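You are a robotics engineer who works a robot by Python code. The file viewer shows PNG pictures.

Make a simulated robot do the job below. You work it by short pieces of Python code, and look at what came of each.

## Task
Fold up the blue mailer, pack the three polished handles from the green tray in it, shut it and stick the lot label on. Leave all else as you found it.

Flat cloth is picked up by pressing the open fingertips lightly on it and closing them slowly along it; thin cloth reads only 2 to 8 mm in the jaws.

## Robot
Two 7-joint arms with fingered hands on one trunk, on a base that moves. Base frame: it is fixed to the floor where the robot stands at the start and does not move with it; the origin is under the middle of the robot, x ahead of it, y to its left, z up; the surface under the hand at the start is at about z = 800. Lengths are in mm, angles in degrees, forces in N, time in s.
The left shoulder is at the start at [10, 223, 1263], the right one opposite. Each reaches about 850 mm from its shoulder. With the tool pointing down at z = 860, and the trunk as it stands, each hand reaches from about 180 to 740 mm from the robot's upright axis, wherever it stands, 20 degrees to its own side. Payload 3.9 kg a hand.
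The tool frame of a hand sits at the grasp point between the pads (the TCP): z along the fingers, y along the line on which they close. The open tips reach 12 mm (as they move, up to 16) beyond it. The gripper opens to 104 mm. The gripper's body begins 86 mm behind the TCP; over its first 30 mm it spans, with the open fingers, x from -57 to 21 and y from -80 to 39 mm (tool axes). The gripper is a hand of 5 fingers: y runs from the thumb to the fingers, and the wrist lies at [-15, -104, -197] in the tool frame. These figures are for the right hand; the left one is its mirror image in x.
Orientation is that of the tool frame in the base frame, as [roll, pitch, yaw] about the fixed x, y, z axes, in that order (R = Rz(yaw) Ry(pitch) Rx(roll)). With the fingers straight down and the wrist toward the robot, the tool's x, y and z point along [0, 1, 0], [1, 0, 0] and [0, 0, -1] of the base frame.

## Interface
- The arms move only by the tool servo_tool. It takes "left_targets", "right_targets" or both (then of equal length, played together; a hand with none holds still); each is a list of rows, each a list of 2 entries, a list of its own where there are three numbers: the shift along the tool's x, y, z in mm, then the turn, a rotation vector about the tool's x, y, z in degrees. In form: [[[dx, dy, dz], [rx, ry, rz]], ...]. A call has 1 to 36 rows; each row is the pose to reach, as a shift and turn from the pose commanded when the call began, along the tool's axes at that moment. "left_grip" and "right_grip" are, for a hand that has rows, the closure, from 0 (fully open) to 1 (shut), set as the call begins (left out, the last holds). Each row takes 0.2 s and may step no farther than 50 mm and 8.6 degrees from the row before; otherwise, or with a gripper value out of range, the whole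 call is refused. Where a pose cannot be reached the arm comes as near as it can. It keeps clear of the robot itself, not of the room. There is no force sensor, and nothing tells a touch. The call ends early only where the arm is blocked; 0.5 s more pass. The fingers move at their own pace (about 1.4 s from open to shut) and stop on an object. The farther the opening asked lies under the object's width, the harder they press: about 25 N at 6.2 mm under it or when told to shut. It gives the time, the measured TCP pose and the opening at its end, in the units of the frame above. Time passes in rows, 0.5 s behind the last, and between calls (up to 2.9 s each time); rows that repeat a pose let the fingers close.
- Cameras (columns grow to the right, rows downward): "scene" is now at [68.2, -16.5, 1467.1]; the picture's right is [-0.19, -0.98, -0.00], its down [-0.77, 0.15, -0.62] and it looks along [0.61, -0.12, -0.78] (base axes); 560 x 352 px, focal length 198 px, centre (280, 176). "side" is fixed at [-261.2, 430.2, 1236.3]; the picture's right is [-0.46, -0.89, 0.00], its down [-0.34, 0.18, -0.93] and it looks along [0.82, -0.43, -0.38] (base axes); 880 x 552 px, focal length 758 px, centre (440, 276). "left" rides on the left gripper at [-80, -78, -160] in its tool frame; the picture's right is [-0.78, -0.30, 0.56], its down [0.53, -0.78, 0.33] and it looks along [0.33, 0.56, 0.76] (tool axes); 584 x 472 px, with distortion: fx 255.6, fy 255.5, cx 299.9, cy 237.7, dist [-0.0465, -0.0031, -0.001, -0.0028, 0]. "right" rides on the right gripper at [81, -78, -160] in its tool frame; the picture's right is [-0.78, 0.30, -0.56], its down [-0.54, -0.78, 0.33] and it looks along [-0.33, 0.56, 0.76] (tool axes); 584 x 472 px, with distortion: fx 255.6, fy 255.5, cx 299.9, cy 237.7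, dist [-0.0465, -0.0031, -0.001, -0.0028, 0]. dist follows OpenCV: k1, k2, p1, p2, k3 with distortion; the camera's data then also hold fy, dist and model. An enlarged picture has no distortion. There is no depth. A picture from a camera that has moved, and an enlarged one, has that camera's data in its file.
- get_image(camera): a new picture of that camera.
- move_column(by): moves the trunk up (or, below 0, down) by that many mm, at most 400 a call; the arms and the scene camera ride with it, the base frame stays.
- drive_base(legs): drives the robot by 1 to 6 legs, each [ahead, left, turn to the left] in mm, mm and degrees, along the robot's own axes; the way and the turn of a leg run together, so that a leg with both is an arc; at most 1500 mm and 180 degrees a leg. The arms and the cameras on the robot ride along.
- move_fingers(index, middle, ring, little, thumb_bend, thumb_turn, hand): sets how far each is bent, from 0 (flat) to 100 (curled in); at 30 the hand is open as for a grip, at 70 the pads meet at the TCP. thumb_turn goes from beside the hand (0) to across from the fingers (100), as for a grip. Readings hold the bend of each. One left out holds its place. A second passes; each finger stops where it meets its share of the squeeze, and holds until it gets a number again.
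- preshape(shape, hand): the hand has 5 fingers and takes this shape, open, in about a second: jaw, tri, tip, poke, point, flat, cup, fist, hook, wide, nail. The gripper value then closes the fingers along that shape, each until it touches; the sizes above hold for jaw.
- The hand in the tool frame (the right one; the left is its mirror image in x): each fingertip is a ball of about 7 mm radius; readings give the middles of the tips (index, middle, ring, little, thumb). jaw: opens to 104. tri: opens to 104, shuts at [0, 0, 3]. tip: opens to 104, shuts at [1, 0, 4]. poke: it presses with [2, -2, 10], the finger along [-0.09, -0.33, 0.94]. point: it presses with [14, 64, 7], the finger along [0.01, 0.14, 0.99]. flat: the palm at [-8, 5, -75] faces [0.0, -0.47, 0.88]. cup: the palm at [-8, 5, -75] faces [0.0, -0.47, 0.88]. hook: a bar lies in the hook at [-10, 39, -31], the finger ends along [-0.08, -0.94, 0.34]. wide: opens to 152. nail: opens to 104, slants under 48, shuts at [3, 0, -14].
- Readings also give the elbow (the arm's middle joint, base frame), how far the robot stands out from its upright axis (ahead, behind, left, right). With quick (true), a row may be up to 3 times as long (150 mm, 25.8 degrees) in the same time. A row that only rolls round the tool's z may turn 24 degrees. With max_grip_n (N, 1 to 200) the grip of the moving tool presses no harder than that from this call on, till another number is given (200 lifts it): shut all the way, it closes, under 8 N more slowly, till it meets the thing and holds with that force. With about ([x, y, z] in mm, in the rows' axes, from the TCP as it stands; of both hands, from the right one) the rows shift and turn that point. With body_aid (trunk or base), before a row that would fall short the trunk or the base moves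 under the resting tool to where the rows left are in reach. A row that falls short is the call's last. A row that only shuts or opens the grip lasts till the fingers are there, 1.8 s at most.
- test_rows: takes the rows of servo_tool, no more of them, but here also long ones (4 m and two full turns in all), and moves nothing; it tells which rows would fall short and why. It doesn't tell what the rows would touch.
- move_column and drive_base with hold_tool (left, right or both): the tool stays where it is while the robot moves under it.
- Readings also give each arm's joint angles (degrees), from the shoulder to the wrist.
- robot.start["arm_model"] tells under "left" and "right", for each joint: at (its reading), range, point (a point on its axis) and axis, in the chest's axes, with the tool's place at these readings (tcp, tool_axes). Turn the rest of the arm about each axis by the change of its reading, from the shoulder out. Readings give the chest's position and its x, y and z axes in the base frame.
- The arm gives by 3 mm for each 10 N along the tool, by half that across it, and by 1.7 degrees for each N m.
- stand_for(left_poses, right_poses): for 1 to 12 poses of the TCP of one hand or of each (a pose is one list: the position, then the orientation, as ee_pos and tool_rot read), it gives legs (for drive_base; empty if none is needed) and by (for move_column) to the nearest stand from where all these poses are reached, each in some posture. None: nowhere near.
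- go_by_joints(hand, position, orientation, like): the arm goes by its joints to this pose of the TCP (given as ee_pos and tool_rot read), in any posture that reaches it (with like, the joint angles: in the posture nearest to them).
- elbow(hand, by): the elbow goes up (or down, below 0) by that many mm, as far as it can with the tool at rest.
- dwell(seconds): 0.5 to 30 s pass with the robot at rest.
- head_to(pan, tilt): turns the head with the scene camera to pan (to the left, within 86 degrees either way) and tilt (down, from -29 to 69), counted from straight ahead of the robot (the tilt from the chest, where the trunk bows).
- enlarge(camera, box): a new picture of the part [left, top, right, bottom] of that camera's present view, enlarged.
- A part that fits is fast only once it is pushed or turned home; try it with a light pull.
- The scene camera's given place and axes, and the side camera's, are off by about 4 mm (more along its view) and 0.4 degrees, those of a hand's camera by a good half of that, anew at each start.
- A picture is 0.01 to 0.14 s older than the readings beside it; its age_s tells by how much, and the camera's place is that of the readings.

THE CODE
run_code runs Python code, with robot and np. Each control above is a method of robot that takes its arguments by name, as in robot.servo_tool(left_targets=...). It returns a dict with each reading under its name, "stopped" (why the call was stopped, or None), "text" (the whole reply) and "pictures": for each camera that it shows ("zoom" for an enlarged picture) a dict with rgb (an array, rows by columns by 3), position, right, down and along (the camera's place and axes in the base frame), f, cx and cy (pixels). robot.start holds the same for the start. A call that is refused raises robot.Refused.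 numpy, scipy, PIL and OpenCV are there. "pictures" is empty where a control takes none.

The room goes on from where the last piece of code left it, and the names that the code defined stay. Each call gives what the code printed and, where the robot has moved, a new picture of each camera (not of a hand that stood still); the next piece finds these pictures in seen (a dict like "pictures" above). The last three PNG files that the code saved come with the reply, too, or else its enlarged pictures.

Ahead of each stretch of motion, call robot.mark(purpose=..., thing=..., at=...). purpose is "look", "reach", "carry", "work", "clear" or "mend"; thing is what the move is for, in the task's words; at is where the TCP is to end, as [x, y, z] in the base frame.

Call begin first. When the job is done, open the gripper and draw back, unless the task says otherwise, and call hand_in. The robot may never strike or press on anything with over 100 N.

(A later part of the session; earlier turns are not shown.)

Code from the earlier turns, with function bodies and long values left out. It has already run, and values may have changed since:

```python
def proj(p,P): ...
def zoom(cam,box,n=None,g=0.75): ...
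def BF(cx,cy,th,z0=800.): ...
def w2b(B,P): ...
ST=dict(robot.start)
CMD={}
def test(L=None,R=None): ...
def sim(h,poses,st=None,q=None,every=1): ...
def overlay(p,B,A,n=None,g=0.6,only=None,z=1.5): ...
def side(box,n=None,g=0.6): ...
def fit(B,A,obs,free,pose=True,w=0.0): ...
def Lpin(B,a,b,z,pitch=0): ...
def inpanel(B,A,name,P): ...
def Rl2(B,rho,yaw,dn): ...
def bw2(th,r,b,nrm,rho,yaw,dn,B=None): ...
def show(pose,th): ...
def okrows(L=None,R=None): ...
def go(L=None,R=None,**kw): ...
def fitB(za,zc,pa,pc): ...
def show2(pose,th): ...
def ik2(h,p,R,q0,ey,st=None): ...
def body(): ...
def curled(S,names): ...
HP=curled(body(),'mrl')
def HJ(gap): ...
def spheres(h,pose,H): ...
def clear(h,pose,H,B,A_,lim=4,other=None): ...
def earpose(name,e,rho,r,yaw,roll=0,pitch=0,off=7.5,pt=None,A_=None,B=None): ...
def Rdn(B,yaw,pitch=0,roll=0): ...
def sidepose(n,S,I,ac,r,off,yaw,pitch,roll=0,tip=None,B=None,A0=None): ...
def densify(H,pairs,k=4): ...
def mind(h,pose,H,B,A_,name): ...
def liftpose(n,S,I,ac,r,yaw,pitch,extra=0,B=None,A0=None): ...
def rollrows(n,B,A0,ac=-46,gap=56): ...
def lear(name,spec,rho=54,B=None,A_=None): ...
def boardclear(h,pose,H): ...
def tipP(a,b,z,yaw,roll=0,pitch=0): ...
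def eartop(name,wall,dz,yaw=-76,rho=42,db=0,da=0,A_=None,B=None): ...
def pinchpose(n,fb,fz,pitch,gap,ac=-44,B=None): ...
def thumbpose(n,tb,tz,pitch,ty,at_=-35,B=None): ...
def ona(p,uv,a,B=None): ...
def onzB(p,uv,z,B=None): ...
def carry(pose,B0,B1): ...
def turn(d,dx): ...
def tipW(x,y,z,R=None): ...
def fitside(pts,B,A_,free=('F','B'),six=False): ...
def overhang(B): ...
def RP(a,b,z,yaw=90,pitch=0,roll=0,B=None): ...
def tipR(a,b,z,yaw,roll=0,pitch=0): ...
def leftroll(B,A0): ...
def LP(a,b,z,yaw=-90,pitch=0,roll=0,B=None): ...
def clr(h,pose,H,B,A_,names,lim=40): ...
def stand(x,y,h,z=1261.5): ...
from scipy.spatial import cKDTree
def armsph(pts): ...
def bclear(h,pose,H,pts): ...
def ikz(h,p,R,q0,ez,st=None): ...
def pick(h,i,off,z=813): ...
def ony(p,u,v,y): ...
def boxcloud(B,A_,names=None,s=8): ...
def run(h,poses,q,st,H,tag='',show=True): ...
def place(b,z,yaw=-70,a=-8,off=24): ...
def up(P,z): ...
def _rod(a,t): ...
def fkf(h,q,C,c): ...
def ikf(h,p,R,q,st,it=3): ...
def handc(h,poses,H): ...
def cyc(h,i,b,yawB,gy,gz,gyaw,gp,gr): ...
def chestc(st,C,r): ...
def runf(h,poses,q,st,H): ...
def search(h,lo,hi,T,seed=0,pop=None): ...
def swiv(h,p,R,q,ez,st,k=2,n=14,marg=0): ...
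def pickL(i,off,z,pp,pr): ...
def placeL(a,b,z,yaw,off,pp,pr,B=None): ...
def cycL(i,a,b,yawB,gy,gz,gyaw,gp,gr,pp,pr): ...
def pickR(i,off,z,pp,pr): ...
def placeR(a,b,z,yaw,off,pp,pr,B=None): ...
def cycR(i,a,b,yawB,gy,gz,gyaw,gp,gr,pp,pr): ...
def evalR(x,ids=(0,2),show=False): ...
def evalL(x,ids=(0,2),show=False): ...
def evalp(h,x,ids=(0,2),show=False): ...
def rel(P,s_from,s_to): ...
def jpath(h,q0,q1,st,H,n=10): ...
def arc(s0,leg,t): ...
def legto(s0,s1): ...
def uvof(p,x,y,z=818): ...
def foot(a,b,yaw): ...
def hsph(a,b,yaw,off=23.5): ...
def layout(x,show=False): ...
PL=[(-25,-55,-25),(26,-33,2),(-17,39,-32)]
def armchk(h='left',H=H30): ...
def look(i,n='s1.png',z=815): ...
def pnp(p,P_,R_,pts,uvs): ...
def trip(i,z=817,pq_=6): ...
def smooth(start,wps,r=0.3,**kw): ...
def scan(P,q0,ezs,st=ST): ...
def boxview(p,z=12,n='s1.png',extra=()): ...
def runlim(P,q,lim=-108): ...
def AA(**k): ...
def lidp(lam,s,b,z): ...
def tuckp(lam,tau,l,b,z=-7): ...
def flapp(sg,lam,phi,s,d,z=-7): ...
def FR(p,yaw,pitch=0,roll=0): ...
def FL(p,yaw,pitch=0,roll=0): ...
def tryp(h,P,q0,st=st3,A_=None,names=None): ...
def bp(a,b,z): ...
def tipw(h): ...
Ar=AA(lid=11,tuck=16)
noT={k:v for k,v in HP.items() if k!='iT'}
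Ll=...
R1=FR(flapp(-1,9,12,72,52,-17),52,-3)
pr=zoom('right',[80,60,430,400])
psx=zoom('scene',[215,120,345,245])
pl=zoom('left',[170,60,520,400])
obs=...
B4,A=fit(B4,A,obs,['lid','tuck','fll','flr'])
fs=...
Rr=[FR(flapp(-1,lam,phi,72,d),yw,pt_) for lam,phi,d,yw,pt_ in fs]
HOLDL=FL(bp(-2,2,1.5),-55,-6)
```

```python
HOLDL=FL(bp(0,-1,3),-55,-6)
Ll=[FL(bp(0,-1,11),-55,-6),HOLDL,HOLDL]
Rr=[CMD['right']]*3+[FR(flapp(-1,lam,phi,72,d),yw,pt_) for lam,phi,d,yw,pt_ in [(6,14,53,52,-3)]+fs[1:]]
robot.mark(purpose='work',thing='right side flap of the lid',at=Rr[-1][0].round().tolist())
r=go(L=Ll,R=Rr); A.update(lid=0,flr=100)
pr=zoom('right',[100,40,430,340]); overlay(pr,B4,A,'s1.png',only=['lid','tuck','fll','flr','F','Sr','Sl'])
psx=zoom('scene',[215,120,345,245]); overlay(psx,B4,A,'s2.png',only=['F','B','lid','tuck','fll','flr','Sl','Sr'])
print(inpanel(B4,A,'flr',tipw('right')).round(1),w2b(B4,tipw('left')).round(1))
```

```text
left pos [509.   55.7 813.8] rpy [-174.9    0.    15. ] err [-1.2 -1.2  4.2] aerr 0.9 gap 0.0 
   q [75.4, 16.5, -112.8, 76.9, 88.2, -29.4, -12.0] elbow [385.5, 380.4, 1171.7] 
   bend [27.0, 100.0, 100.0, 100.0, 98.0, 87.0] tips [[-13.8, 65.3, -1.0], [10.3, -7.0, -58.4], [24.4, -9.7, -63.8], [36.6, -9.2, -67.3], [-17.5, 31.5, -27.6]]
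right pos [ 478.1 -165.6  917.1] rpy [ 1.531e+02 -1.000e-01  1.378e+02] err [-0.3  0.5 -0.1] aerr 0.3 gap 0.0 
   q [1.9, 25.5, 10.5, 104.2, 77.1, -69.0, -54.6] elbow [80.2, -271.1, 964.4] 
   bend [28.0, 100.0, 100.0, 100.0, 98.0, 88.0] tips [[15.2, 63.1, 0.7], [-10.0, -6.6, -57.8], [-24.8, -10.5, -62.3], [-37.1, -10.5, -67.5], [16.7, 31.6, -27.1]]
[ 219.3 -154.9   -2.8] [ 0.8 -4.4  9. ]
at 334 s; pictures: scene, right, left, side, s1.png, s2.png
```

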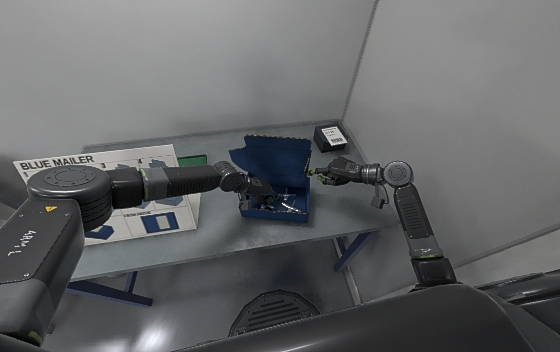

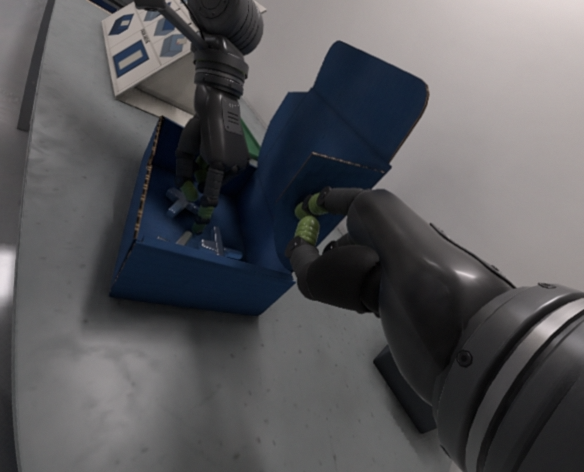

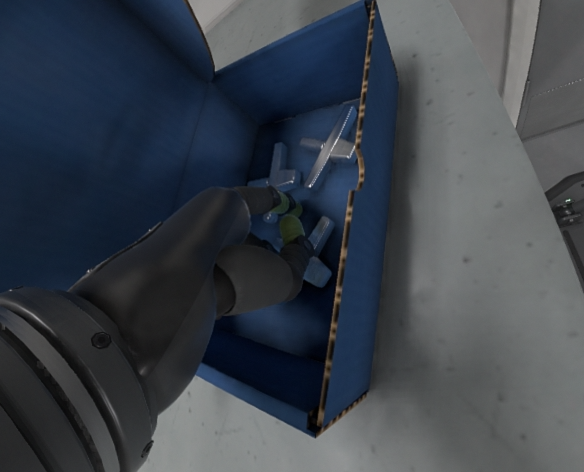

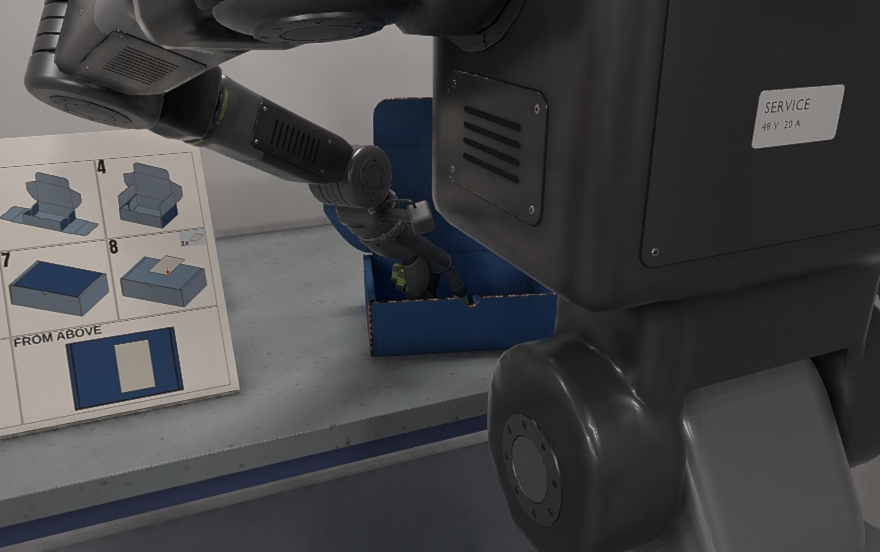

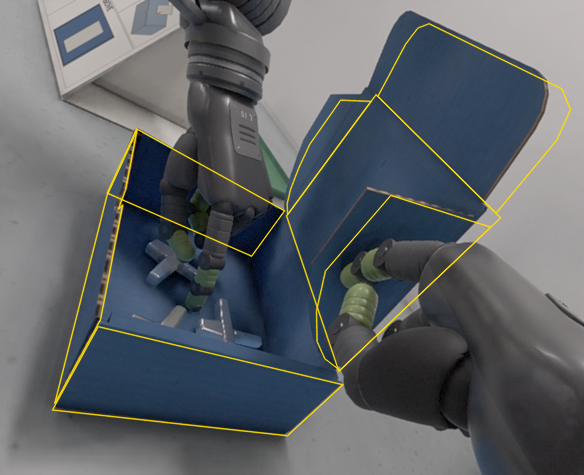

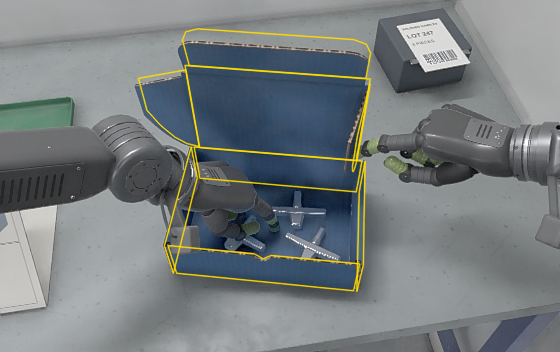

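```python
A.update(lid=5,flr=66); Ar=AA(flr=66); LT=cKDTree(boxcloud(B4,Ar,['lid','tuck','fll','flr']))
Rr=[FR(flapp(-1,3,90,72,49),66,22),FR(flapp(-1,4,76,72,52),62,17),FR(flapp(-1,5,62,72,56,-9),57,12)]
Rr+=smooth(Rr[-1],[FR(bp(-18,-152,146),45,6),FR(bp(-22,-70,135),43,0),FR(bp(-4,-2,95),54,-6),FR(bp(-2,2,22),57,-6)],n=11)
L1=FL(flapp(1,5,-1,72,52,-17),-36,-6)
Ll=[CMD['left']]*2+smooth(CMD['left'],[FL(bp(-2,4,110),-52,-6),FL(bp(5,110,140),-45,-6),FL(bp(45,195,146),-36,-6),FL(bp(100,188,146),-35,-6),L1],n=12)
qr=sim('right',Rr,every=3); ql=sim('left',Ll,every=3)
print([clr('right',p,HP,B4,Ar,None,10) for p in Rr[2:]]); print([clr('left',p,HP,B4,Ar,None,10) for p in Ll[2:]])
print([clear('left',l,HP,B4,Ar,lim=-50,other=('right',r_,HP)) for l,r_ in zip(Ll,Rr)])
print(runf('left',Ll,ST['left_joint angles'],ST,HP)[1],handc('left',Ll,HP)); test(Ll,Rr)
```

```text
0 tcp [ 466. -176.  920.] q [  1.  28.  11. 108.  73. -71. -49.] e 0.0 0.0 elb [  71. -282.  969.] wr [ 358. -309. 1063.]
3 tcp [ 427. -192.  933.] q [ -3.  29.  12. 122.  54. -78. -24.] e 0.0 0.0 elb [  50. -288.  972.] wr [ 320. -278. 1110.]
6 tcp [ 407. -135.  937.] q [  0.  23.   0. 132.  34. -89.  -6.] e 0.0 0.0 elb [  69. -254.  956.] wr [ 310. -194. 1130.]
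9 tcp [444. -74. 916.] q [ 12.  17. -13. 121.  28. -93.  -6.] e 0.0 0.0 elb [ 133. -221.  953.] wr [ 370. -132. 1119.]
12 tcp [469. -53. 853.] q [ 14.  15. -18. 107.  28. -84. -14.] e 0.0 0.0 elb [ 143. -210.  953.] wr [ 410. -114. 1061.]
13 tcp [470. -53. 829.] q [ 13.  15. -19. 104.  28. -80. -16.] e 0.0 0.0 elb [ 138. -209.  951.] wr [ 413. -115. 1036.]
0 tcp [510.  57. 810.] q [  75.   16. -113.   76.   89.  -30.  -13.] e 0.0 0.0 elb [ 385.  376. 1167.] wr [ 503.  141. 1017.]
3 tcp [508.  60. 868.] q [  82.   19. -112.   84.   87.  -34.   -4.] e 0.0 0.0 elb [ 390.  394. 1207.] wr [ 499.  144. 1076.]
6 tcp [524. 109. 931.] q [  89.   28. -111.   92.   90.  -38.   -2.] e 0.0 0.0 elb [ 378.  444. 1247.] wr [ 507.  192. 1138.]
9 tcp [565. 184. 949.] q [  91.   37. -109.   89.   96.  -40.   -9.] e 0.0 0.0 elb [ 357.  487. 1253.] wr [ 538.  265. 1156.]
12 tcp [638. 197. 953.] q [  88.   30. -105.   70.  103.  -44.  -18.] e 0.0 0.0 elb [ 374.  454. 1241.] wr [ 603.  274. 1160.]
13 tcp [629. 172. 954.] q [  89.   28. -106.   72.  102.  -43.  -14.] e 0.0 0.0 elb [ 378.  444. 1244.] wr [ 595.  249. 1161.]
[{'flr': (5.4, 'iT')}, {'flr': (6.3, 'iT')}, {}, {}, {}, {}, {'flr': (9.2, 'lp')}, {}, {}, {}, {}, {}]
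[{}, {}, {}, {}, {}, {}, {}, {}, {}, {}, {}, {'fll': (-3.0, 'tT')}]
[[], [], [], [], [], [], [], [], [], [], [], [], [], []]
{'err': np.float64(0.008590326724350757), 'ab': np.float64(3.9497790250360367), 'al': np.float64(56.673506313339686), 'ch': np.float64(189.9718757508508), 'jm': np.float64(34.006499441120155), 'dq': np.float64(8.059837295861698), 'w': np.float64(30.168317966327646), 'elb': array([ 378.,  443., 1246.])} (np.float64(10.726622382801551), np.float64(-1.8520301570492848))
every row is in reach
left fingertips at the last pose, as now bent (base frame): [[652.0, 110.0, 949.0], [635.0, 178.0, 1013.0], [646.0, 189.0, 1018.0], [657.0, 194.0, 1022.0], [632.0, 135.0, 978.0]]
right fingertips at the last pose, as now bent (base frame): [[511.0, -2.0, 822.0], [476.0, -60.0, 887.0], [483.0, -74.0, 892.0], [490.0, -83.0, 896.0], [487.0, -18.0, 852.0]]
at 334 s; pictures: scene, side
```

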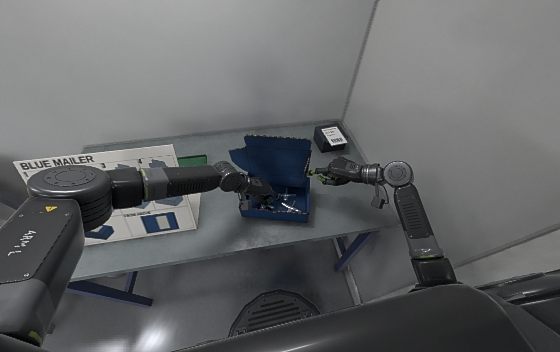

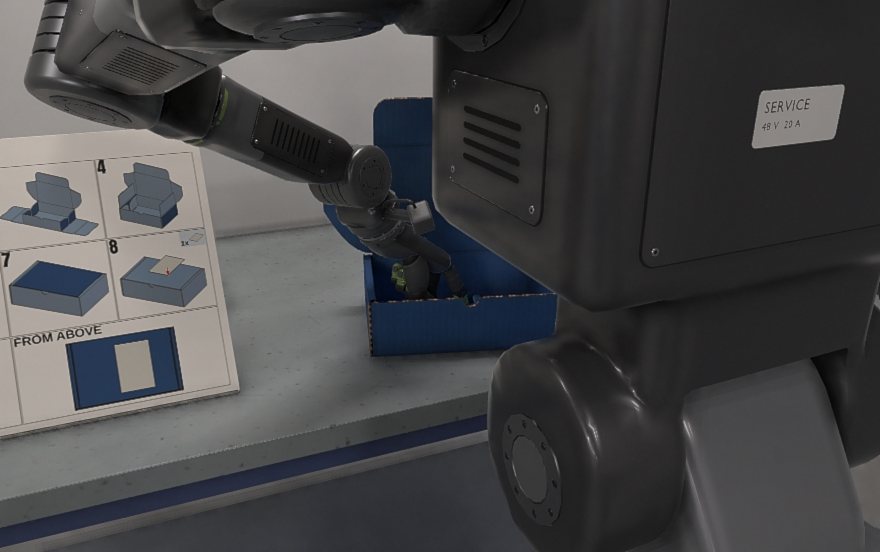

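```python
L1=FL(flapp(1,5,-1,78,53,-11),-22,-8)
Ll=[CMD['left']]*2+smooth(CMD['left'],[FL(bp(-2,4,120),-50,-6),FL(bp(5,110,205),-30,-6),FL(bp(45,158,232),-22,-8),FL(flapp(1,5,-1,155,53,-16),-22,-8),FL(flapp(1,5,-1,112,53,-14),-22,-8)],n=12)
print([clr('left',p,HP,B4,Ar,None,12) for p in Ll[2:]+[L1]])
print([clear('left',l,HP,B4,Ar,lim=-50,other=('right',r_,HP)) for l,r_ in zip(Ll,Rr)])
q,d=runf('left',Ll+[L1],ST['left_joint angles'],ST,HP); print(q.round(),d,handc('left',Ll+[L1],HP))
fl=[(6,4,53,-22,-8),(7,13,53,-24,-8),(8,23,53,-27,-7),(8,34,52,-31,-4),(7,46,51,-36,0),(5,58,50,-41,5),(4,70,49,-46,10),(3,82,48,-50,15),(2,93,47,-54,19),(2,102,46,-56,22)]
Lf=[FL(flapp(1,lam,phi,78,d),yw,pt_) for lam,phi,d,yw,pt_ in fl]
for (lam,phi,*_),p in zip(fl,Lf): print(phi,clr('left',p,noT,B4,AA(lid=lam,fll=phi,flr=66),None,8),end=' ')
q,d=runf('left',Lf,q,ST,HP); print('\n',q.round(),d,handc('left',Lf,HP)); test(Ll,Rr)
```

```text
[{}, {}, {}, {}, {}, {}, {}, {}, {}, {}, {}, {'fll': (6.2, 'iT')}, {'fll': (2.4, 'tT')}]
[[], [], [], [], [], [], [], [], [], [], [], [], [], []]
[  94.   29. -112.   81.   88.  -42.   16.] {'err': np.float64(0.010769156929483839), 'ab': np.float64(46.30234157489117), 'al': np.float64(58.42884819358882), 'ch': np.float64(189.9718757508508), 'jm': np.float64(33.74630793969834), 'dq': np.float64(6.84112085503682), 'w': np.float64(30.168317966327646), 'elb': array([ 377.,  447., 1269.])} (np.float64(55.322832268472865), np.float64(4.019537922519621))
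4 {'fll': (0.3, 'iP')} 13 {'fll': (1.1, 'iD')} 23 {'fll': (1.3, 'iD')} 34 {'fll': (0.9, 'iD')} 46 {'fll': (0.7, 'iD')} 58 {'fll': (1.1, 'iD')} 70 {'fll': (2.6, 'iD')} 82 {'fll': (4.6, 'iD')} 93 {'fll': (6.6, 'iD')} 102 {'fll': (7.9, 'iD')} 
 [ 64.  40. -83.  80. 126. -35. -66.] {'err': np.float64(0.1268026909771147), 'ab': np.float64(-6.48745330873718), 'al': np.float64(109.17643290357668), 'ch': np.float64(235.67293022851004), 'jm': np.float64(34.395932289560974), 'dq': np.float64(16.63174493088979), 'w': np.float64(27.797827098801413), 'elb': array([ 323.,  503., 1145.])} (np.float64(4.581166265753865), np.float64(-4.719798515861864))
every row is in reach
left fingertips at the last pose, as now bent (base frame): [[647.0, 114.0, 988.0], [616.0, 174.0, 1055.0], [624.0, 187.0, 1060.0], [633.0, 195.0, 1064.0], [623.0, 132.0, 1019.0]]
right fingertips at the last pose, as now bent (base frame): [[511.0, -2.0, 822.0], [476.0, -60.0, 887.0], [483.0, -74.0, 892.0], [490.0, -83.0, 896.0], [487.0, -18.0, 852.0]]
at 334 s; pictures: scene, side
```

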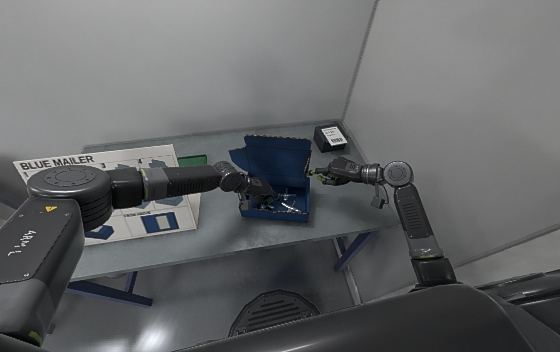

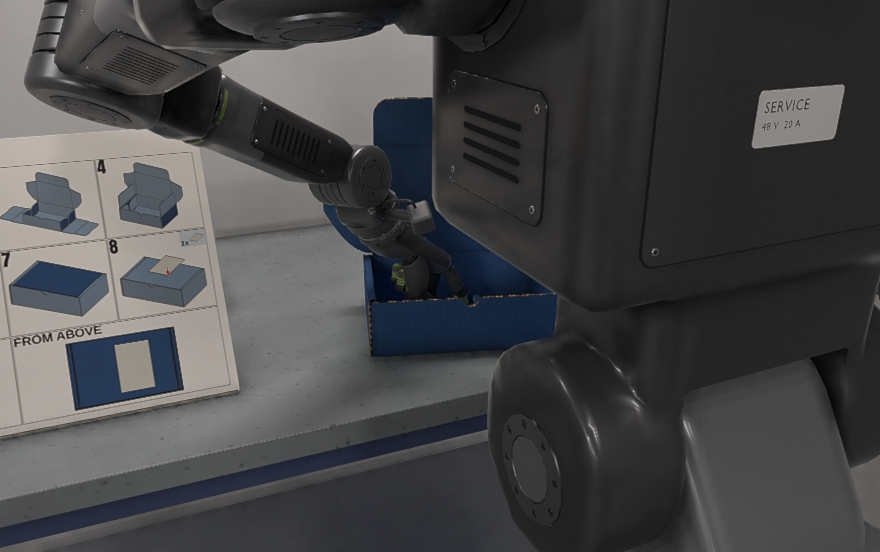

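```python
fl=[(6,4,53,-22,-8),(7,13,53,-24,-8),(8,23,53,-28,-8),(8,34,52,-32,-7),(7,46,51,-36,-5),(5,58,50,-39,-2),(4,70,49,-41,1),(3,82,48,-42,3),(2,93,47,-43,5),(2,101,46,-43,6)]
Lf=[FL(flapp(1,lam,phi,78,d),yw,pt_) for lam,phi,d,yw,pt_ in fl]
for (lam,phi,*_),p in zip(fl,Lf): print(phi,clr('left',p,noT,B4,AA(lid=lam,fll=phi,flr=66),None,8),end=' ')
q,d=runf('left',Ll+[L1]+Lf,ST['left_joint angles'],ST,HP); print('\n',q.round(),d,handc('left',Lf,HP))
assert d['ab']>35
robot.mark(purpose='reach',thing='left side flap of the lid',at=L1[0].round().tolist())
r=go(L=Ll,R=Rr); armchk()
psx=zoom('scene',[205,120,345,245]); overlay(psx,B4,A,'s2.png',only=['F','B','lid','tuck','fll','flr','Sl','Sr'])
pl=zoom('left',[200,100,500,380]); overlay(pl,B4,A,'s1.png',only=['F','B','lid','tuck','fll','Sl','Sr'])
print(inpanel(B4,A,'fll',tipw('left')).round(1),w2b(B4,tipw('right')).round(1))
```

```text
4 {'fll': (0.3, 'iP')} 13 {'fll': (1.1, 'iD')} 23 {'fll': (1.5, 'iD')} 34 {'fll': (1.3, 'iD')} 46 {'fll': (0.9, 'iD')} 58 {'fll': (0.6, 'iD')} 70 {'fll': (1.1, 'iD')} 82 {'fll': (1.7, 'iD')} 93 {'fll': (2.5, 'iD')} 101 {'fll': (3.0, 'iD')} 
 [  86.   39. -108.   93.   92.  -27.   -9.] {'err': np.float64(0.010769156929483839), 'ab': np.float64(39.226680970077965), 'al': np.float64(58.42884819358882), 'ch': np.float64(189.9718757508508), 'jm': np.float64(33.74630793969834), 'dq': np.float64(6.84112085503682), 'w': np.float64(27.448031955177107), 'elb': array([ 350.,  496., 1233.])} (np.float64(44.208304561638506), np.float64(-4.719798515861864))
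left pos [609.3 166.4 995.3] rpy [-1.719e+02  1.000e-01  4.780e+01] err [-0.4 -0.8 -0.2] aerr 0.3 gap 0.0 
   q [96.7, 30.1, -109.6, 83.6, 89.8, -46.2, 15.9] elbow [375.7, 454.2, 1287.2] 
   bend [29.0, 100.0, 100.0, 100.0, 98.0, 87.0] tips [[-14.0, 63.2, 0.0], [10.3, -7.0, -58.4], [24.4, -9.7, -63.8], [36.6, -9.2, -67.3], [-17.5, 31.5, -27.6]]
right pos [470.8 -51.7 827.3] rpy [-173.9    0.   127. ] err [ 0.3  1.  -1.3] aerr 0.1 gap 95.9 
   q [12.8, 16.8, -20.8, 103.7, 28.7, -78.9, -14.1] elbow [140.6, -218.3, 958.5] 
   bend [29.0, 100.0, 100.0, 100.0, 98.0, 88.0] tips [[13.9, 61.9, 0.9], [-10.0, -6.6, -57.8], [-24.8, -10.5, -62.3], [-37.1, -10.5, -67.5], [16.7, 31.6, -27.1]]
arm-board 72 arm-lid 121 fk err [-1.4  1.6  3.7]
[259.7 158.9 -13.6] [-2.6  2.  19.8]
at 338 s; pictures: scene, right, left, side, s2.png, s1.png
```

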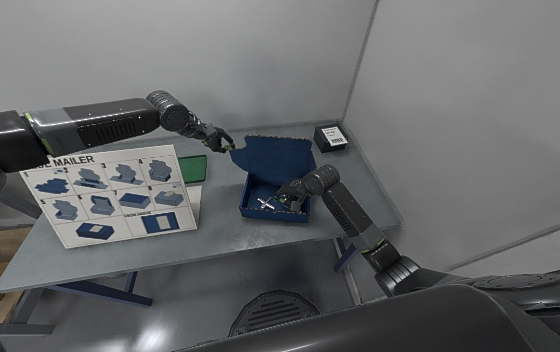

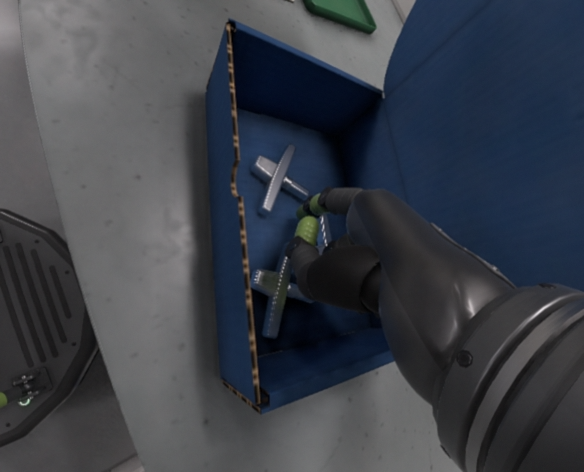

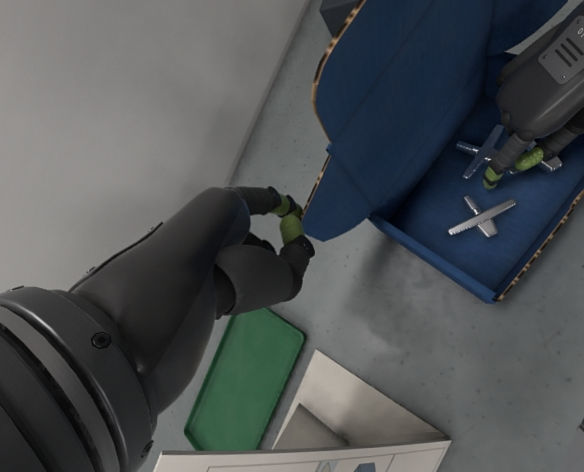

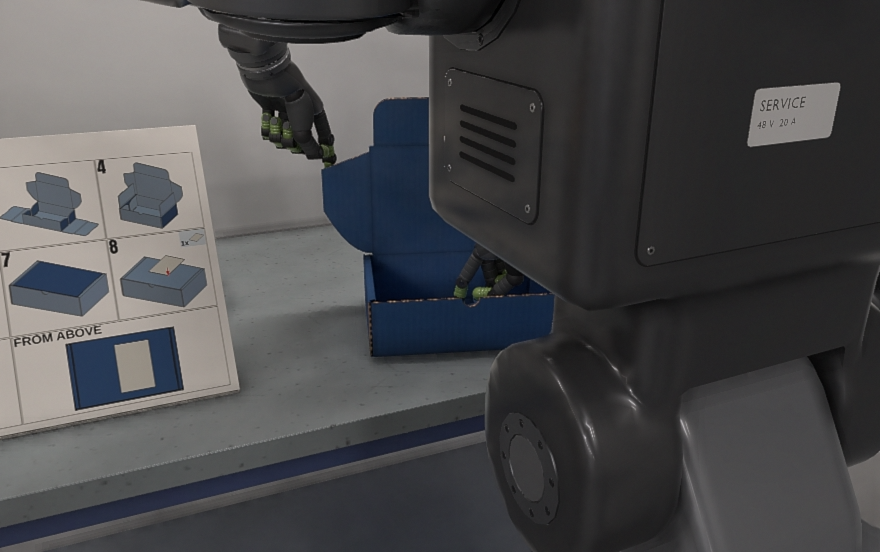

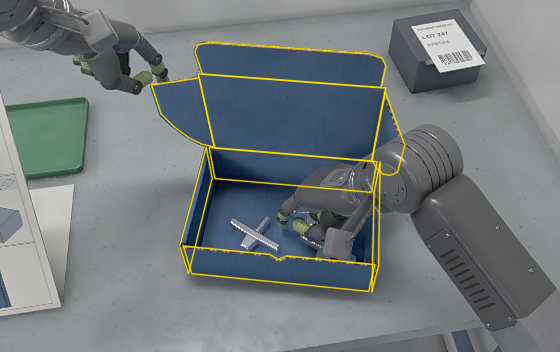

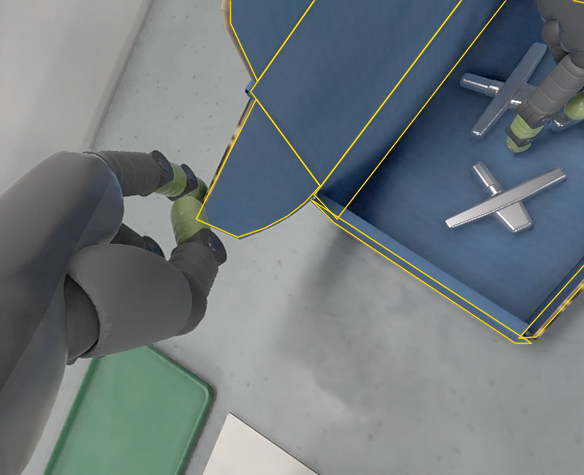

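```python
HOLDR=FR(bp(-1,1,3.5),57,-6)
Rr=[FR(bp(-1,1,11),57,-6),HOLDR,HOLDR]
Ll=[FL(flapp(1,5,-1,105,53,-8.5),-23,-8),FL(flapp(1,5,-1,90,53,-8),-23,-8),FL(flapp(1,5,0,78,53,-8),-23,-8)]+Lf
robot.mark(purpose='work',thing='left side flap of the lid',at=Ll[-1][0].round().tolist())
r=go(L=Ll,R=Rr); A.update(lid=4,fll=100); armchk()
psx=zoom('scene',[205,120,345,245]); overlay(psx,B4,A,'s2.png',only=['F','B','lid','tuck','fll','flr','Sl','Sr'])
pl=zoom('left',[200,30,560,380]); overlay(pl,B4,A,'s1.png',only=['F','B','lid','tuck','fll','flr','Sl','Sr'])
print(inpanel(B4,A,'fll',tipw('left')).round(1),w2b(B4,tipw('right')).round(1))
```

```text
left pos [558.6 147.9 942.9] rpy [ 1.741e+02 -1.000e-01  2.720e+01] err [-0.7  0.5 -0.6] aerr 0.2 gap 96.0 
   q [84.6, 39.0, -106.0, 93.4, 90.4, -28.1, -8.6] elbow [346.5, 497.7, 1230.4] 
   bend [30.0, 100.0, 100.0, 100.0, 98.0, 87.0] tips [[-15.0, 62.0, 0.7], [10.3, -7.0, -58.4], [24.4, -9.7, -63.8], [36.6, -9.2, -67.3], [-17.5, 31.5, -27.6]]
right pos [472.8 -52.8 814.3] rpy [-175.3   -0.2  127. ] err [1.7 1.2 4.2] aerr 1.3 gap 95.9 
   q [11.5, 16.8, -20.4, 101.2, 29.3, -74.5, -16.0] elbow [133.7, -218.0, 957.8] 
   bend [29.0, 100.0, 100.0, 100.0, 98.0, 88.0] tips [[13.9, 61.9, 0.9], [-10.0, -6.6, -57.8], [-24.8, -10.5, -62.3], [-37.1, -10.5, -67.5], [16.7, 31.6, -27.1]]
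arm-board 52 arm-lid 129 fk err [-0.9  1.   3.4]
[226.2 152.5  -6.3] [-0.2  1.8  8.4]
at 341 s; pictures: scene, right, left, side, s2.png, s1.png
```

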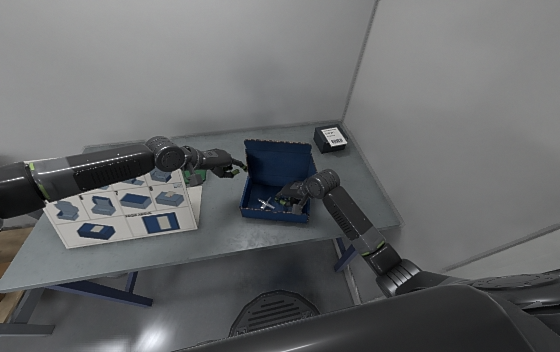

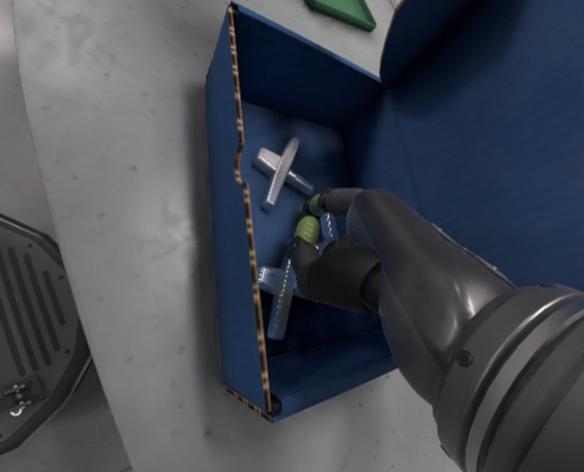

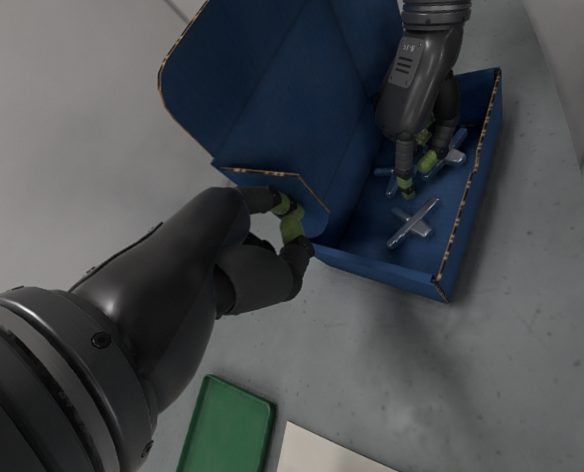

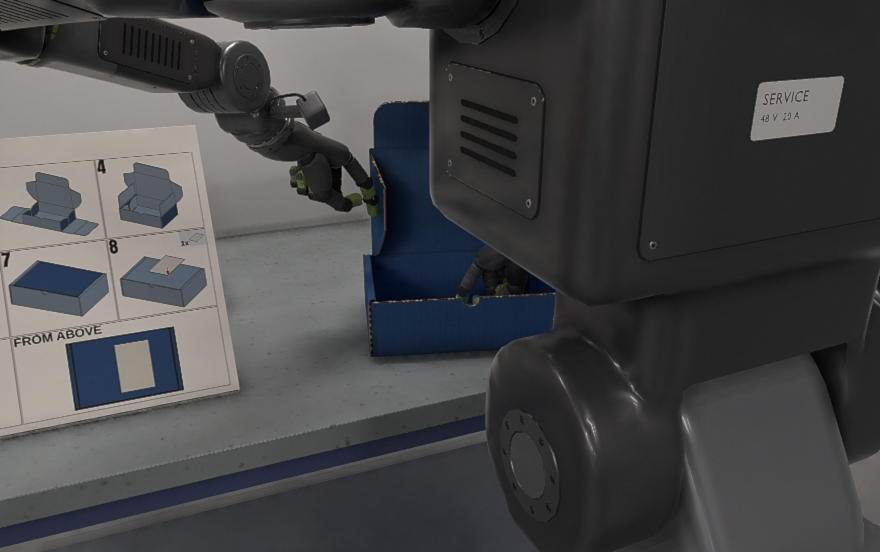

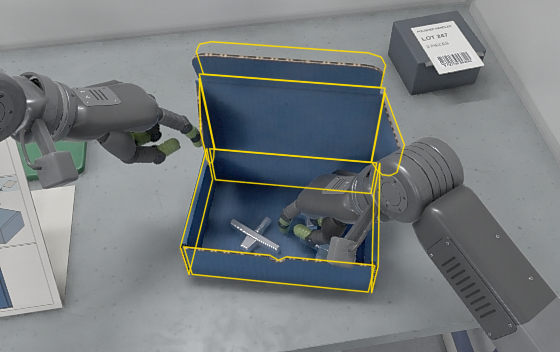

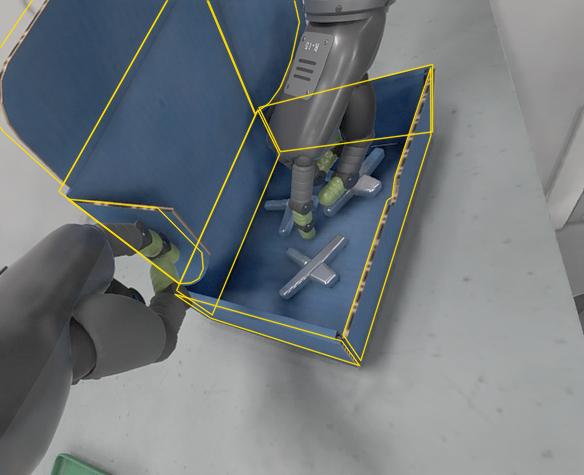

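```python
A.update(lid=8,tuck=11,fll=100,flr=66)
Ll=[FL(flapp(1,7,90,82,46),-43,6),FL(flapp(1,7,78,88,46),-43,6),FL(flapp(1,7,70,95,46),-43,6)]
R1=FR(flapp(-1,7,64,95,47,-9),55,12)
Rr=[CMD['right']]*2+smooth(CMD['right'],[FR(bp(-4,-2,100),54,-6),FR(bp(-24,-75,150),43,0),FR(bp(-18,-160,168),45,6),R1],n=10)
Ar=AA(lid=7,fll=70)
print([clr('right',p,HP,B4,Ar,None,9) for p in Rr[2:]],[clear('left',Ll[-1],HP,B4,Ar,lim=-50,other=('right',r_,HP)) for r_ in Rr[::3]])
cl=[(7,72,46),(7,84,45),(7,95,44.5),(13,97,44),(22,97,44),(31,97,44),(40,96,44),(49,95,44),(56,94,44)]
Lc=[FL(flapp(1,lam,phi,95,d),-43-12*max(0,lam-7)/49,6+10*max(0,lam-7)/49) for lam,phi,d in cl]
Rc=[FR(flapp(-1,lam,phi,95,d),55+5*min(1,k/3),12+4*min(1,k/3)) for k,(lam,phi,d) in enumerate(cl)]
for (lam,phi,d),l,r_ in zip(cl,Lc,Rc):
    A_=AA(lid=lam,fll=phi,flr=phi); print(lam,phi,clr('left',l,noT,B4,A_,None,6),clr('right',r_,noT,B4,A_,None,6),clear('left',l,HP,B4,A_,lim=-50,other=('right',r_,HP)))
q,d=runf('left',Ll+Lc,ST['left_joint angles'],ST,HP); print(q.round(),d,handc('left',Lc,HP)); q=sim('right',Rr+Rc,every=4)
```

```text
[{}, {}, {}, {}, {'flr': (6.1, 'lP')}, {}, {}, {}, {'flr': (7.9, 'iT')}, {'flr': (3.1, 'iT')}] [[], [], [], []]
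7 72 {'fll': (2.2, 'iD')} {'flr': (4.1, 'iD')} []
7 84 {'fll': (2.5, 'iD')} {'flr': (5.0, 'iD')} []
7 95 {'fll': (2.7, 'iD')} {'flr': (5.7, 'iD')} []
13 97 {'fll': (2.8, 'iD')} {'flr': (5.9, 'iD')} []
22 97 {'fll': (3.0, 'iD')} {'flr': (5.5, 'iD')} []
31 97 {'fll': (3.3, 'iD')} {'flr': (5.2, 'iD')} []
40 96 {'fll': (3.7, 'iD')} {'flr': (5.1, 'iD')} []
49 95 {'fll': (4.3, 'iD')} {'flr': (5.0, 'iD')} []
56 94 {'fll': (4.9, 'iD')} {'flr': (5.1, 'iD')} []
[ 62.  45. -90.  88. 117. -28. -60.] {'err': np.float64(0.0189272269545705), 'ab': np.float64(13.498239522489563), 'al': np.float64(133.67536609099145), 'ch': np.float64(259.0098754069623), 'jm': np.float64(41.05038835151329), 'dq': np.float64(11.565356188394198), 'w': np.float64(24.042798850157666), 'elb': array([ 302.,  526., 1146.])} (np.float64(21.781321916366565), np.float64(33.59506169559521))
0 tcp [471. -54. 810.] q [ 12.  17. -21. 100.  29. -75. -16.] e 0.0 0.0 elb [ 134. -216.  958.] wr [ 414. -116. 1017.]
4 tcp [459. -60. 900.] q [ 15.  18. -18. 114.  29. -90.  -7.] e 0.0 0.0 elb [ 149. -223.  965.] wr [ 396. -119. 1106.]
8 tcp [ 403. -145.  955.] q [  0.  25.   3. 133.  38. -90.  -5.] e 0.0 0.0 elb [  69. -267.  968.] wr [ 305. -205. 1147.]
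12 tcp [ 450. -184.  950.] q [  2.  28.  11. 119.  56. -79. -27.] e 0.0 0.0 elb [  75. -282.  976.] wr [ 341. -278. 1121.]
16 tcp [ 438. -160.  928.] q [ -3.  25.  10. 119.  60. -74. -36.] e 0.0 0.0 elb [  51. -267.  967.] wr [ 329. -271. 1089.]
20 tcp [ 412. -153.  873.] q [-11.  22.  10. 117.  60. -67. -44.] e 0.0 0.0 elb [   9. -248.  962.] wr [ 303. -264. 1034.]
at 341 s; pictures: none, as the robot has not moved
```

```python
Lc=[FL(flapp(1,lam,phi,95,d),-42+4*max(0,lam-7)/49,6+4*max(0,lam-7)/49) for lam,phi,d in cl]
print([clr('left',l,noT,B4,AA(lid=lam,fll=phi,flr=phi),None,6) for (lam,phi,d),l in zip(cl,Lc)])
q,d=runf('left',Ll+Lc,ST['left_joint angles'],ST,HP); print(q.round(),d,handc('left',Lc,HP)); assert d['ab']>35
robot.mark(purpose='reach',thing='side flaps of the lid',at=R1[0].round().tolist())
r=go(L=Ll,R=Rr); A.update(lid=7,fll=70); armchk()
psx=zoom('scene',[205,120,345,245]); overlay(psx,B4,A,'s2.png',only=['F','B','lid','tuck','fll','flr','Sl','Sr'])
pr=zoom('right',[100,40,430,340]); overlay(pr,B4,A,'s1.png',only=['lid','tuck','fll','flr','F','Sr','Sl'])
print(inpanel(B4,A,'fll',tipw('left')).round(1),inpanel(B4,A,'flr',tipw('right')).round(1))
```

```text
[{'fll': (2.1, 'iD')}, {'fll': (2.5, 'iD')}, {'fll': (2.6, 'iD')}, {'fll': (2.5, 'iD')}, {'fll': (2.3, 'iD')}, {'fll': (2.1, 'iD')}, {'fll': (2.0, 'iD')}, {'fll': (2.1, 'iD')}, {'fll': (2.2, 'iD')}]
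[  73.   46. -106.  103.   55.  -20.   20.] {'err': np.float64(0.004246191876761993), 'ab': np.float64(40.906759636252104), 'al': np.float64(133.67536609099145), 'ch': np.float64(234.1752770586927), 'jm': np.float64(37.559833565282844), 'dq': np.float64(6.934915208342019), 'w': np.float64(19.601980202805255), 'elb': array([ 313.,  533., 1186.])} (np.float64(46.84402061746064), np.float64(34.755806643122966))
left pos [565.5 169.9 957.5] rpy [174.    0.   26.9] err [-0.4 -0.8  0.9] aerr 0.1 gap 96.0 
   q [86.5, 42.1, -105.6, 93.6, 96.8, -30.0, -15.2] elbow [339.9, 512.8, 1236.0] 
   bend [29.0, 100.0, 100.0, 100.0, 98.0, 87.0] tips [[-14.0, 62.4, -0.1], [10.3, -7.0, -58.4], [24.4, -9.7, -63.8], [36.6, -9.2, -67.3], [-17.5, 31.5, -27.6]]
right pos [ 449.9 -192.8  949.5] rpy [ 1.679e+02 -1.000e-01  1.251e+02] err [-0.4 -0.6 -0.9] aerr 0.2 gap 95.9 
   q [1.5, 30.5, 10.4, 119.0, 58.3, -77.4, -26.2] elbow [72.1, -298.0, 979.2] 
   bend [29.0, 100.0, 100.0, 100.0, 98.0, 88.0] tips [[13.9, 61.9, 0.9], [-10.0, -6.6, -57.8], [-24.8, -10.5, -62.3], [-37.1, -10.5, -67.5], [16.7, 31.6, -27.1]]
arm-board 44 arm-lid 147 fk err [-2.2  1.1  1.4]
[244.  153.4  -6.3] [ 241.2 -155.   -11.7]
at 344 s; pictures: scene, right, left, side, s2.png, s1.png
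```

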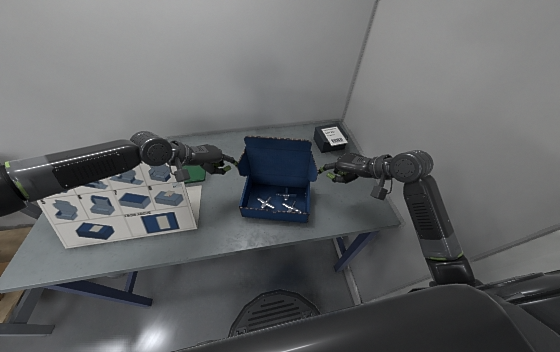

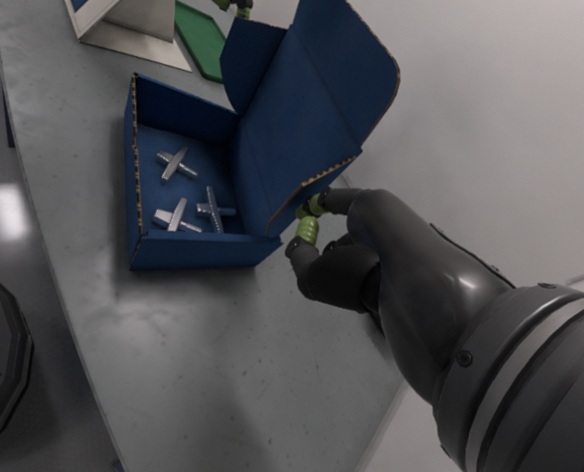

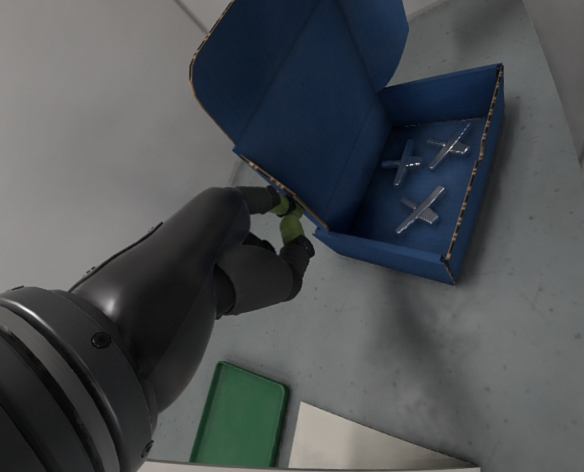

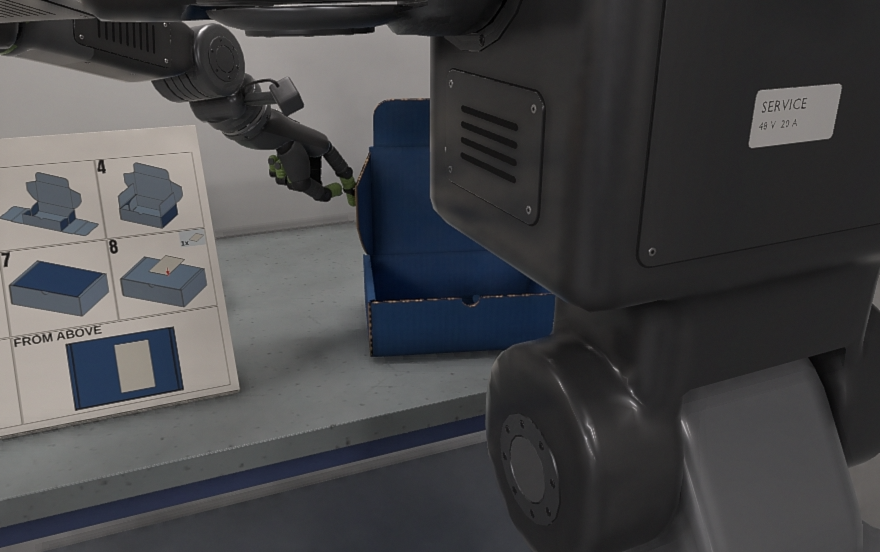

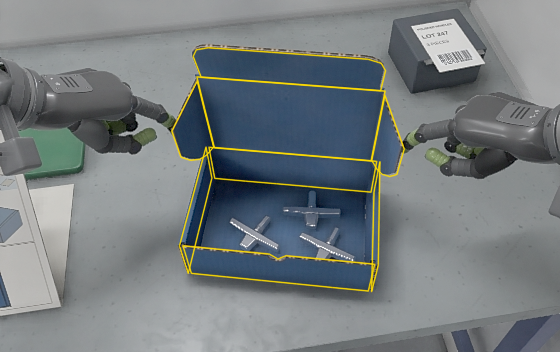

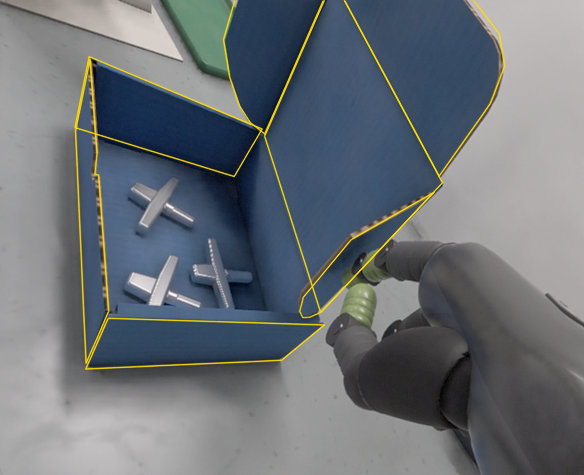

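```python
robot.mark(purpose='work',thing='lid of the blue mailer',at=Rc[-1][0].round().tolist())
r=go(L=Lc,R=Rc); A.update(lid=56,fll=93,flr=93); armchk()
psx=zoom('scene',[215,150,335,245]); overlay(psx,B4,A,'s2.png',only=['F','B','lid','tuck','Sl','Sr'])
pr=zoom('right',[130,40,450,340]); overlay(pr,B4,A,'s1.png',only=['lid','tuck','F','Sr','Sl'])
pl=zoom('left',[200,30,540,360]); overlay(pl,B4,A,'s3.png',only=['F','lid','tuck','Sl','Sr'])
```

```text
left pos [504.  169.9 880.4] rpy [170.1  -0.2  31.9] err [-1.4  0.7  1.3] aerr 0.3 gap 0.2 
   q [73.7, 46.8, -106.2, 103.8, 54.8, -20.2, 20.0] elbow [314.0, 536.0, 1185.3] 
   bend [28.0, 100.0, 100.0, 100.0, 98.0, 87.0] tips [[-13.0, 62.8, -0.2], [10.3, -7.0, -58.4], [24.4, -9.7, -63.8], [36.6, -9.2, -67.3], [-17.5, 31.5, -27.6]]
right pos [ 411.3 -152.1  872.7] rpy [164.2   0.  130.1] err [-0.6  1.   0. ] aerr 0.2 gap 95.9 
   q [-11.6, 23.3, 9.2, 117.7, 59.4, -65.6, -41.7] elbow [6.8, -256.9, 961.3] 
   bend [29.0, 100.0, 100.0, 100.0, 98.0, 88.0] tips [[13.9, 61.9, 0.9], [-10.0, -6.6, -57.8], [-24.8, -10.5, -62.3], [-37.1, -10.5, -67.5], [16.7, 31.6, -27.1]]
arm-board 65 arm-lid 171 fk err [-0.6  2.5  1.5]
at 347 s; pictures: scene, right, left, side, s2.png, s1.png, s3.png
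```

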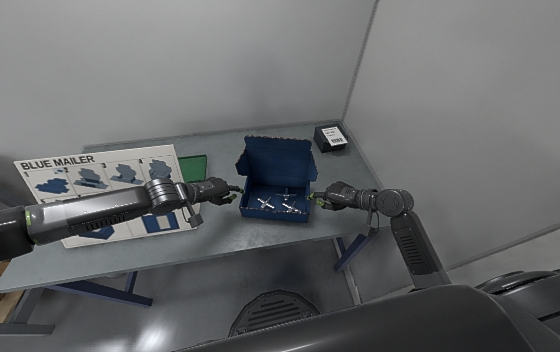

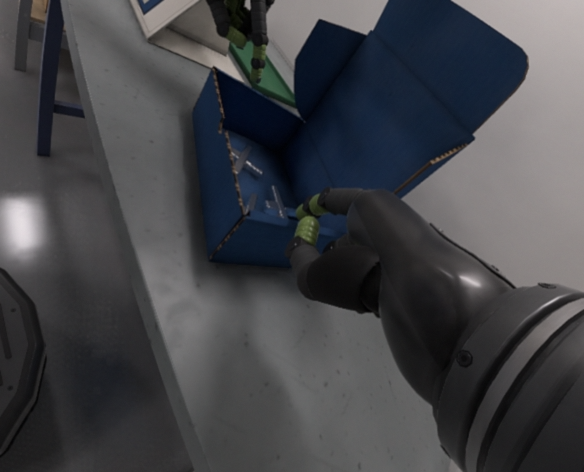

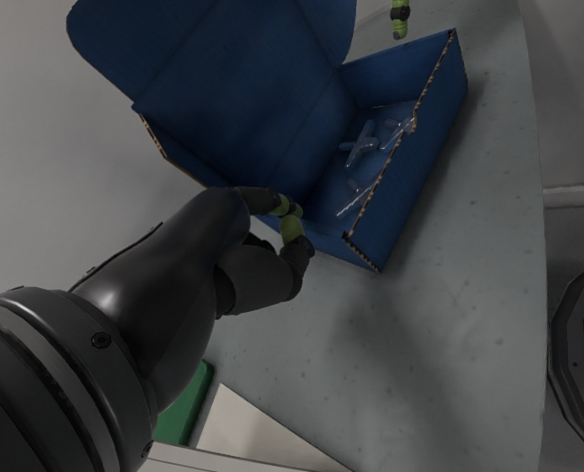

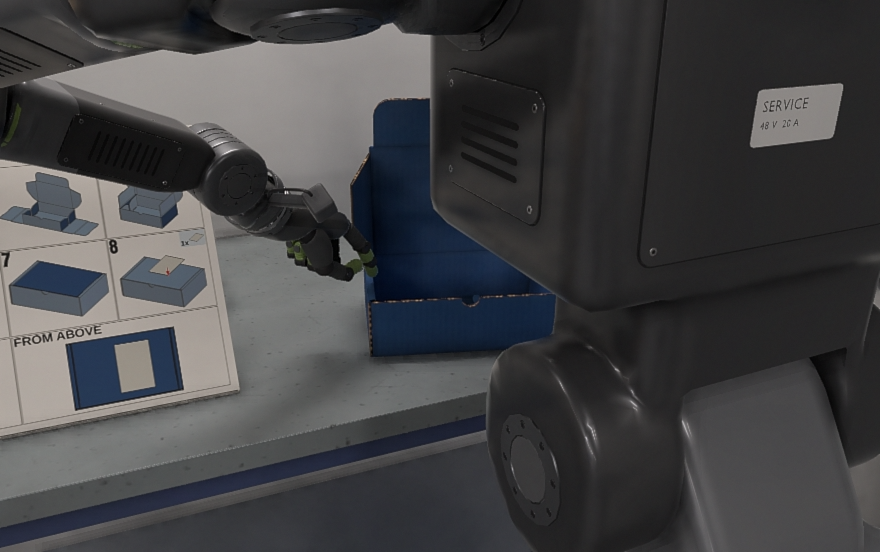

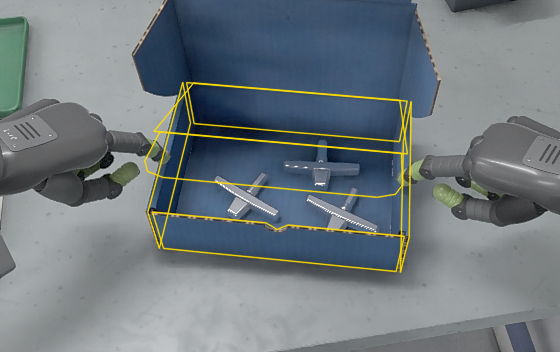

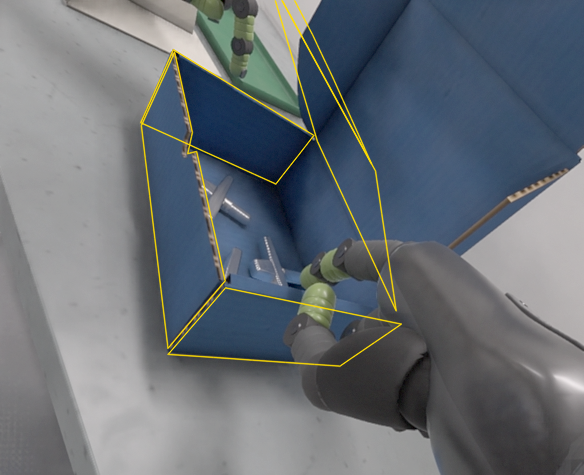

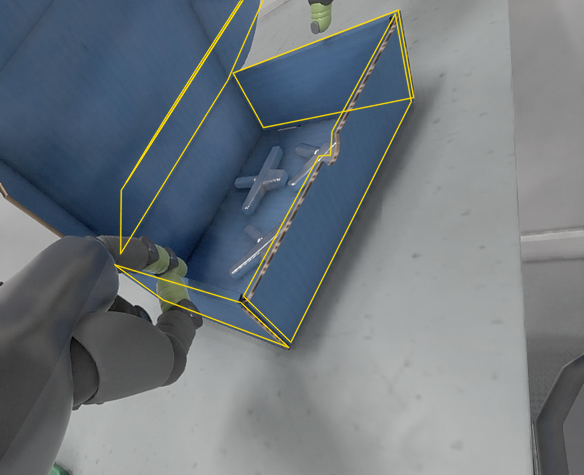

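```python
A.update(lid=7,fll=63,flr=64)
pr=robot.get_image(camera='right')['pictures']['right']; pl=robot.get_image(camera='left')['pictures']['left']; psx=robot.get_image(camera='scene')['pictures']['scene']
def around(cam,p,X,w,n,g=0.5):
    c=proj(p,X); return zoom(cam,[c[0]-w,c[1]-w*0.8,c[0]+w,c[1]+w*0.8],n,g) if cam!='side' else side([c[0]-w,c[1]-w*0.65,c[0]+w,c[1]+w*0.65],n,g)
z1=around('right',pr,bp(72,109,76),48,'s1.png',0.45)
z2=around('left',pl,bp(72,-109,76),48,'s2.png',0.45)
z3=around('side',side([0,0,880,552]),bp(72,109,80),50,'s3.png',0.45)
```

```text
at 347 s; pictures: s1.png, s2.png, s3.png
```

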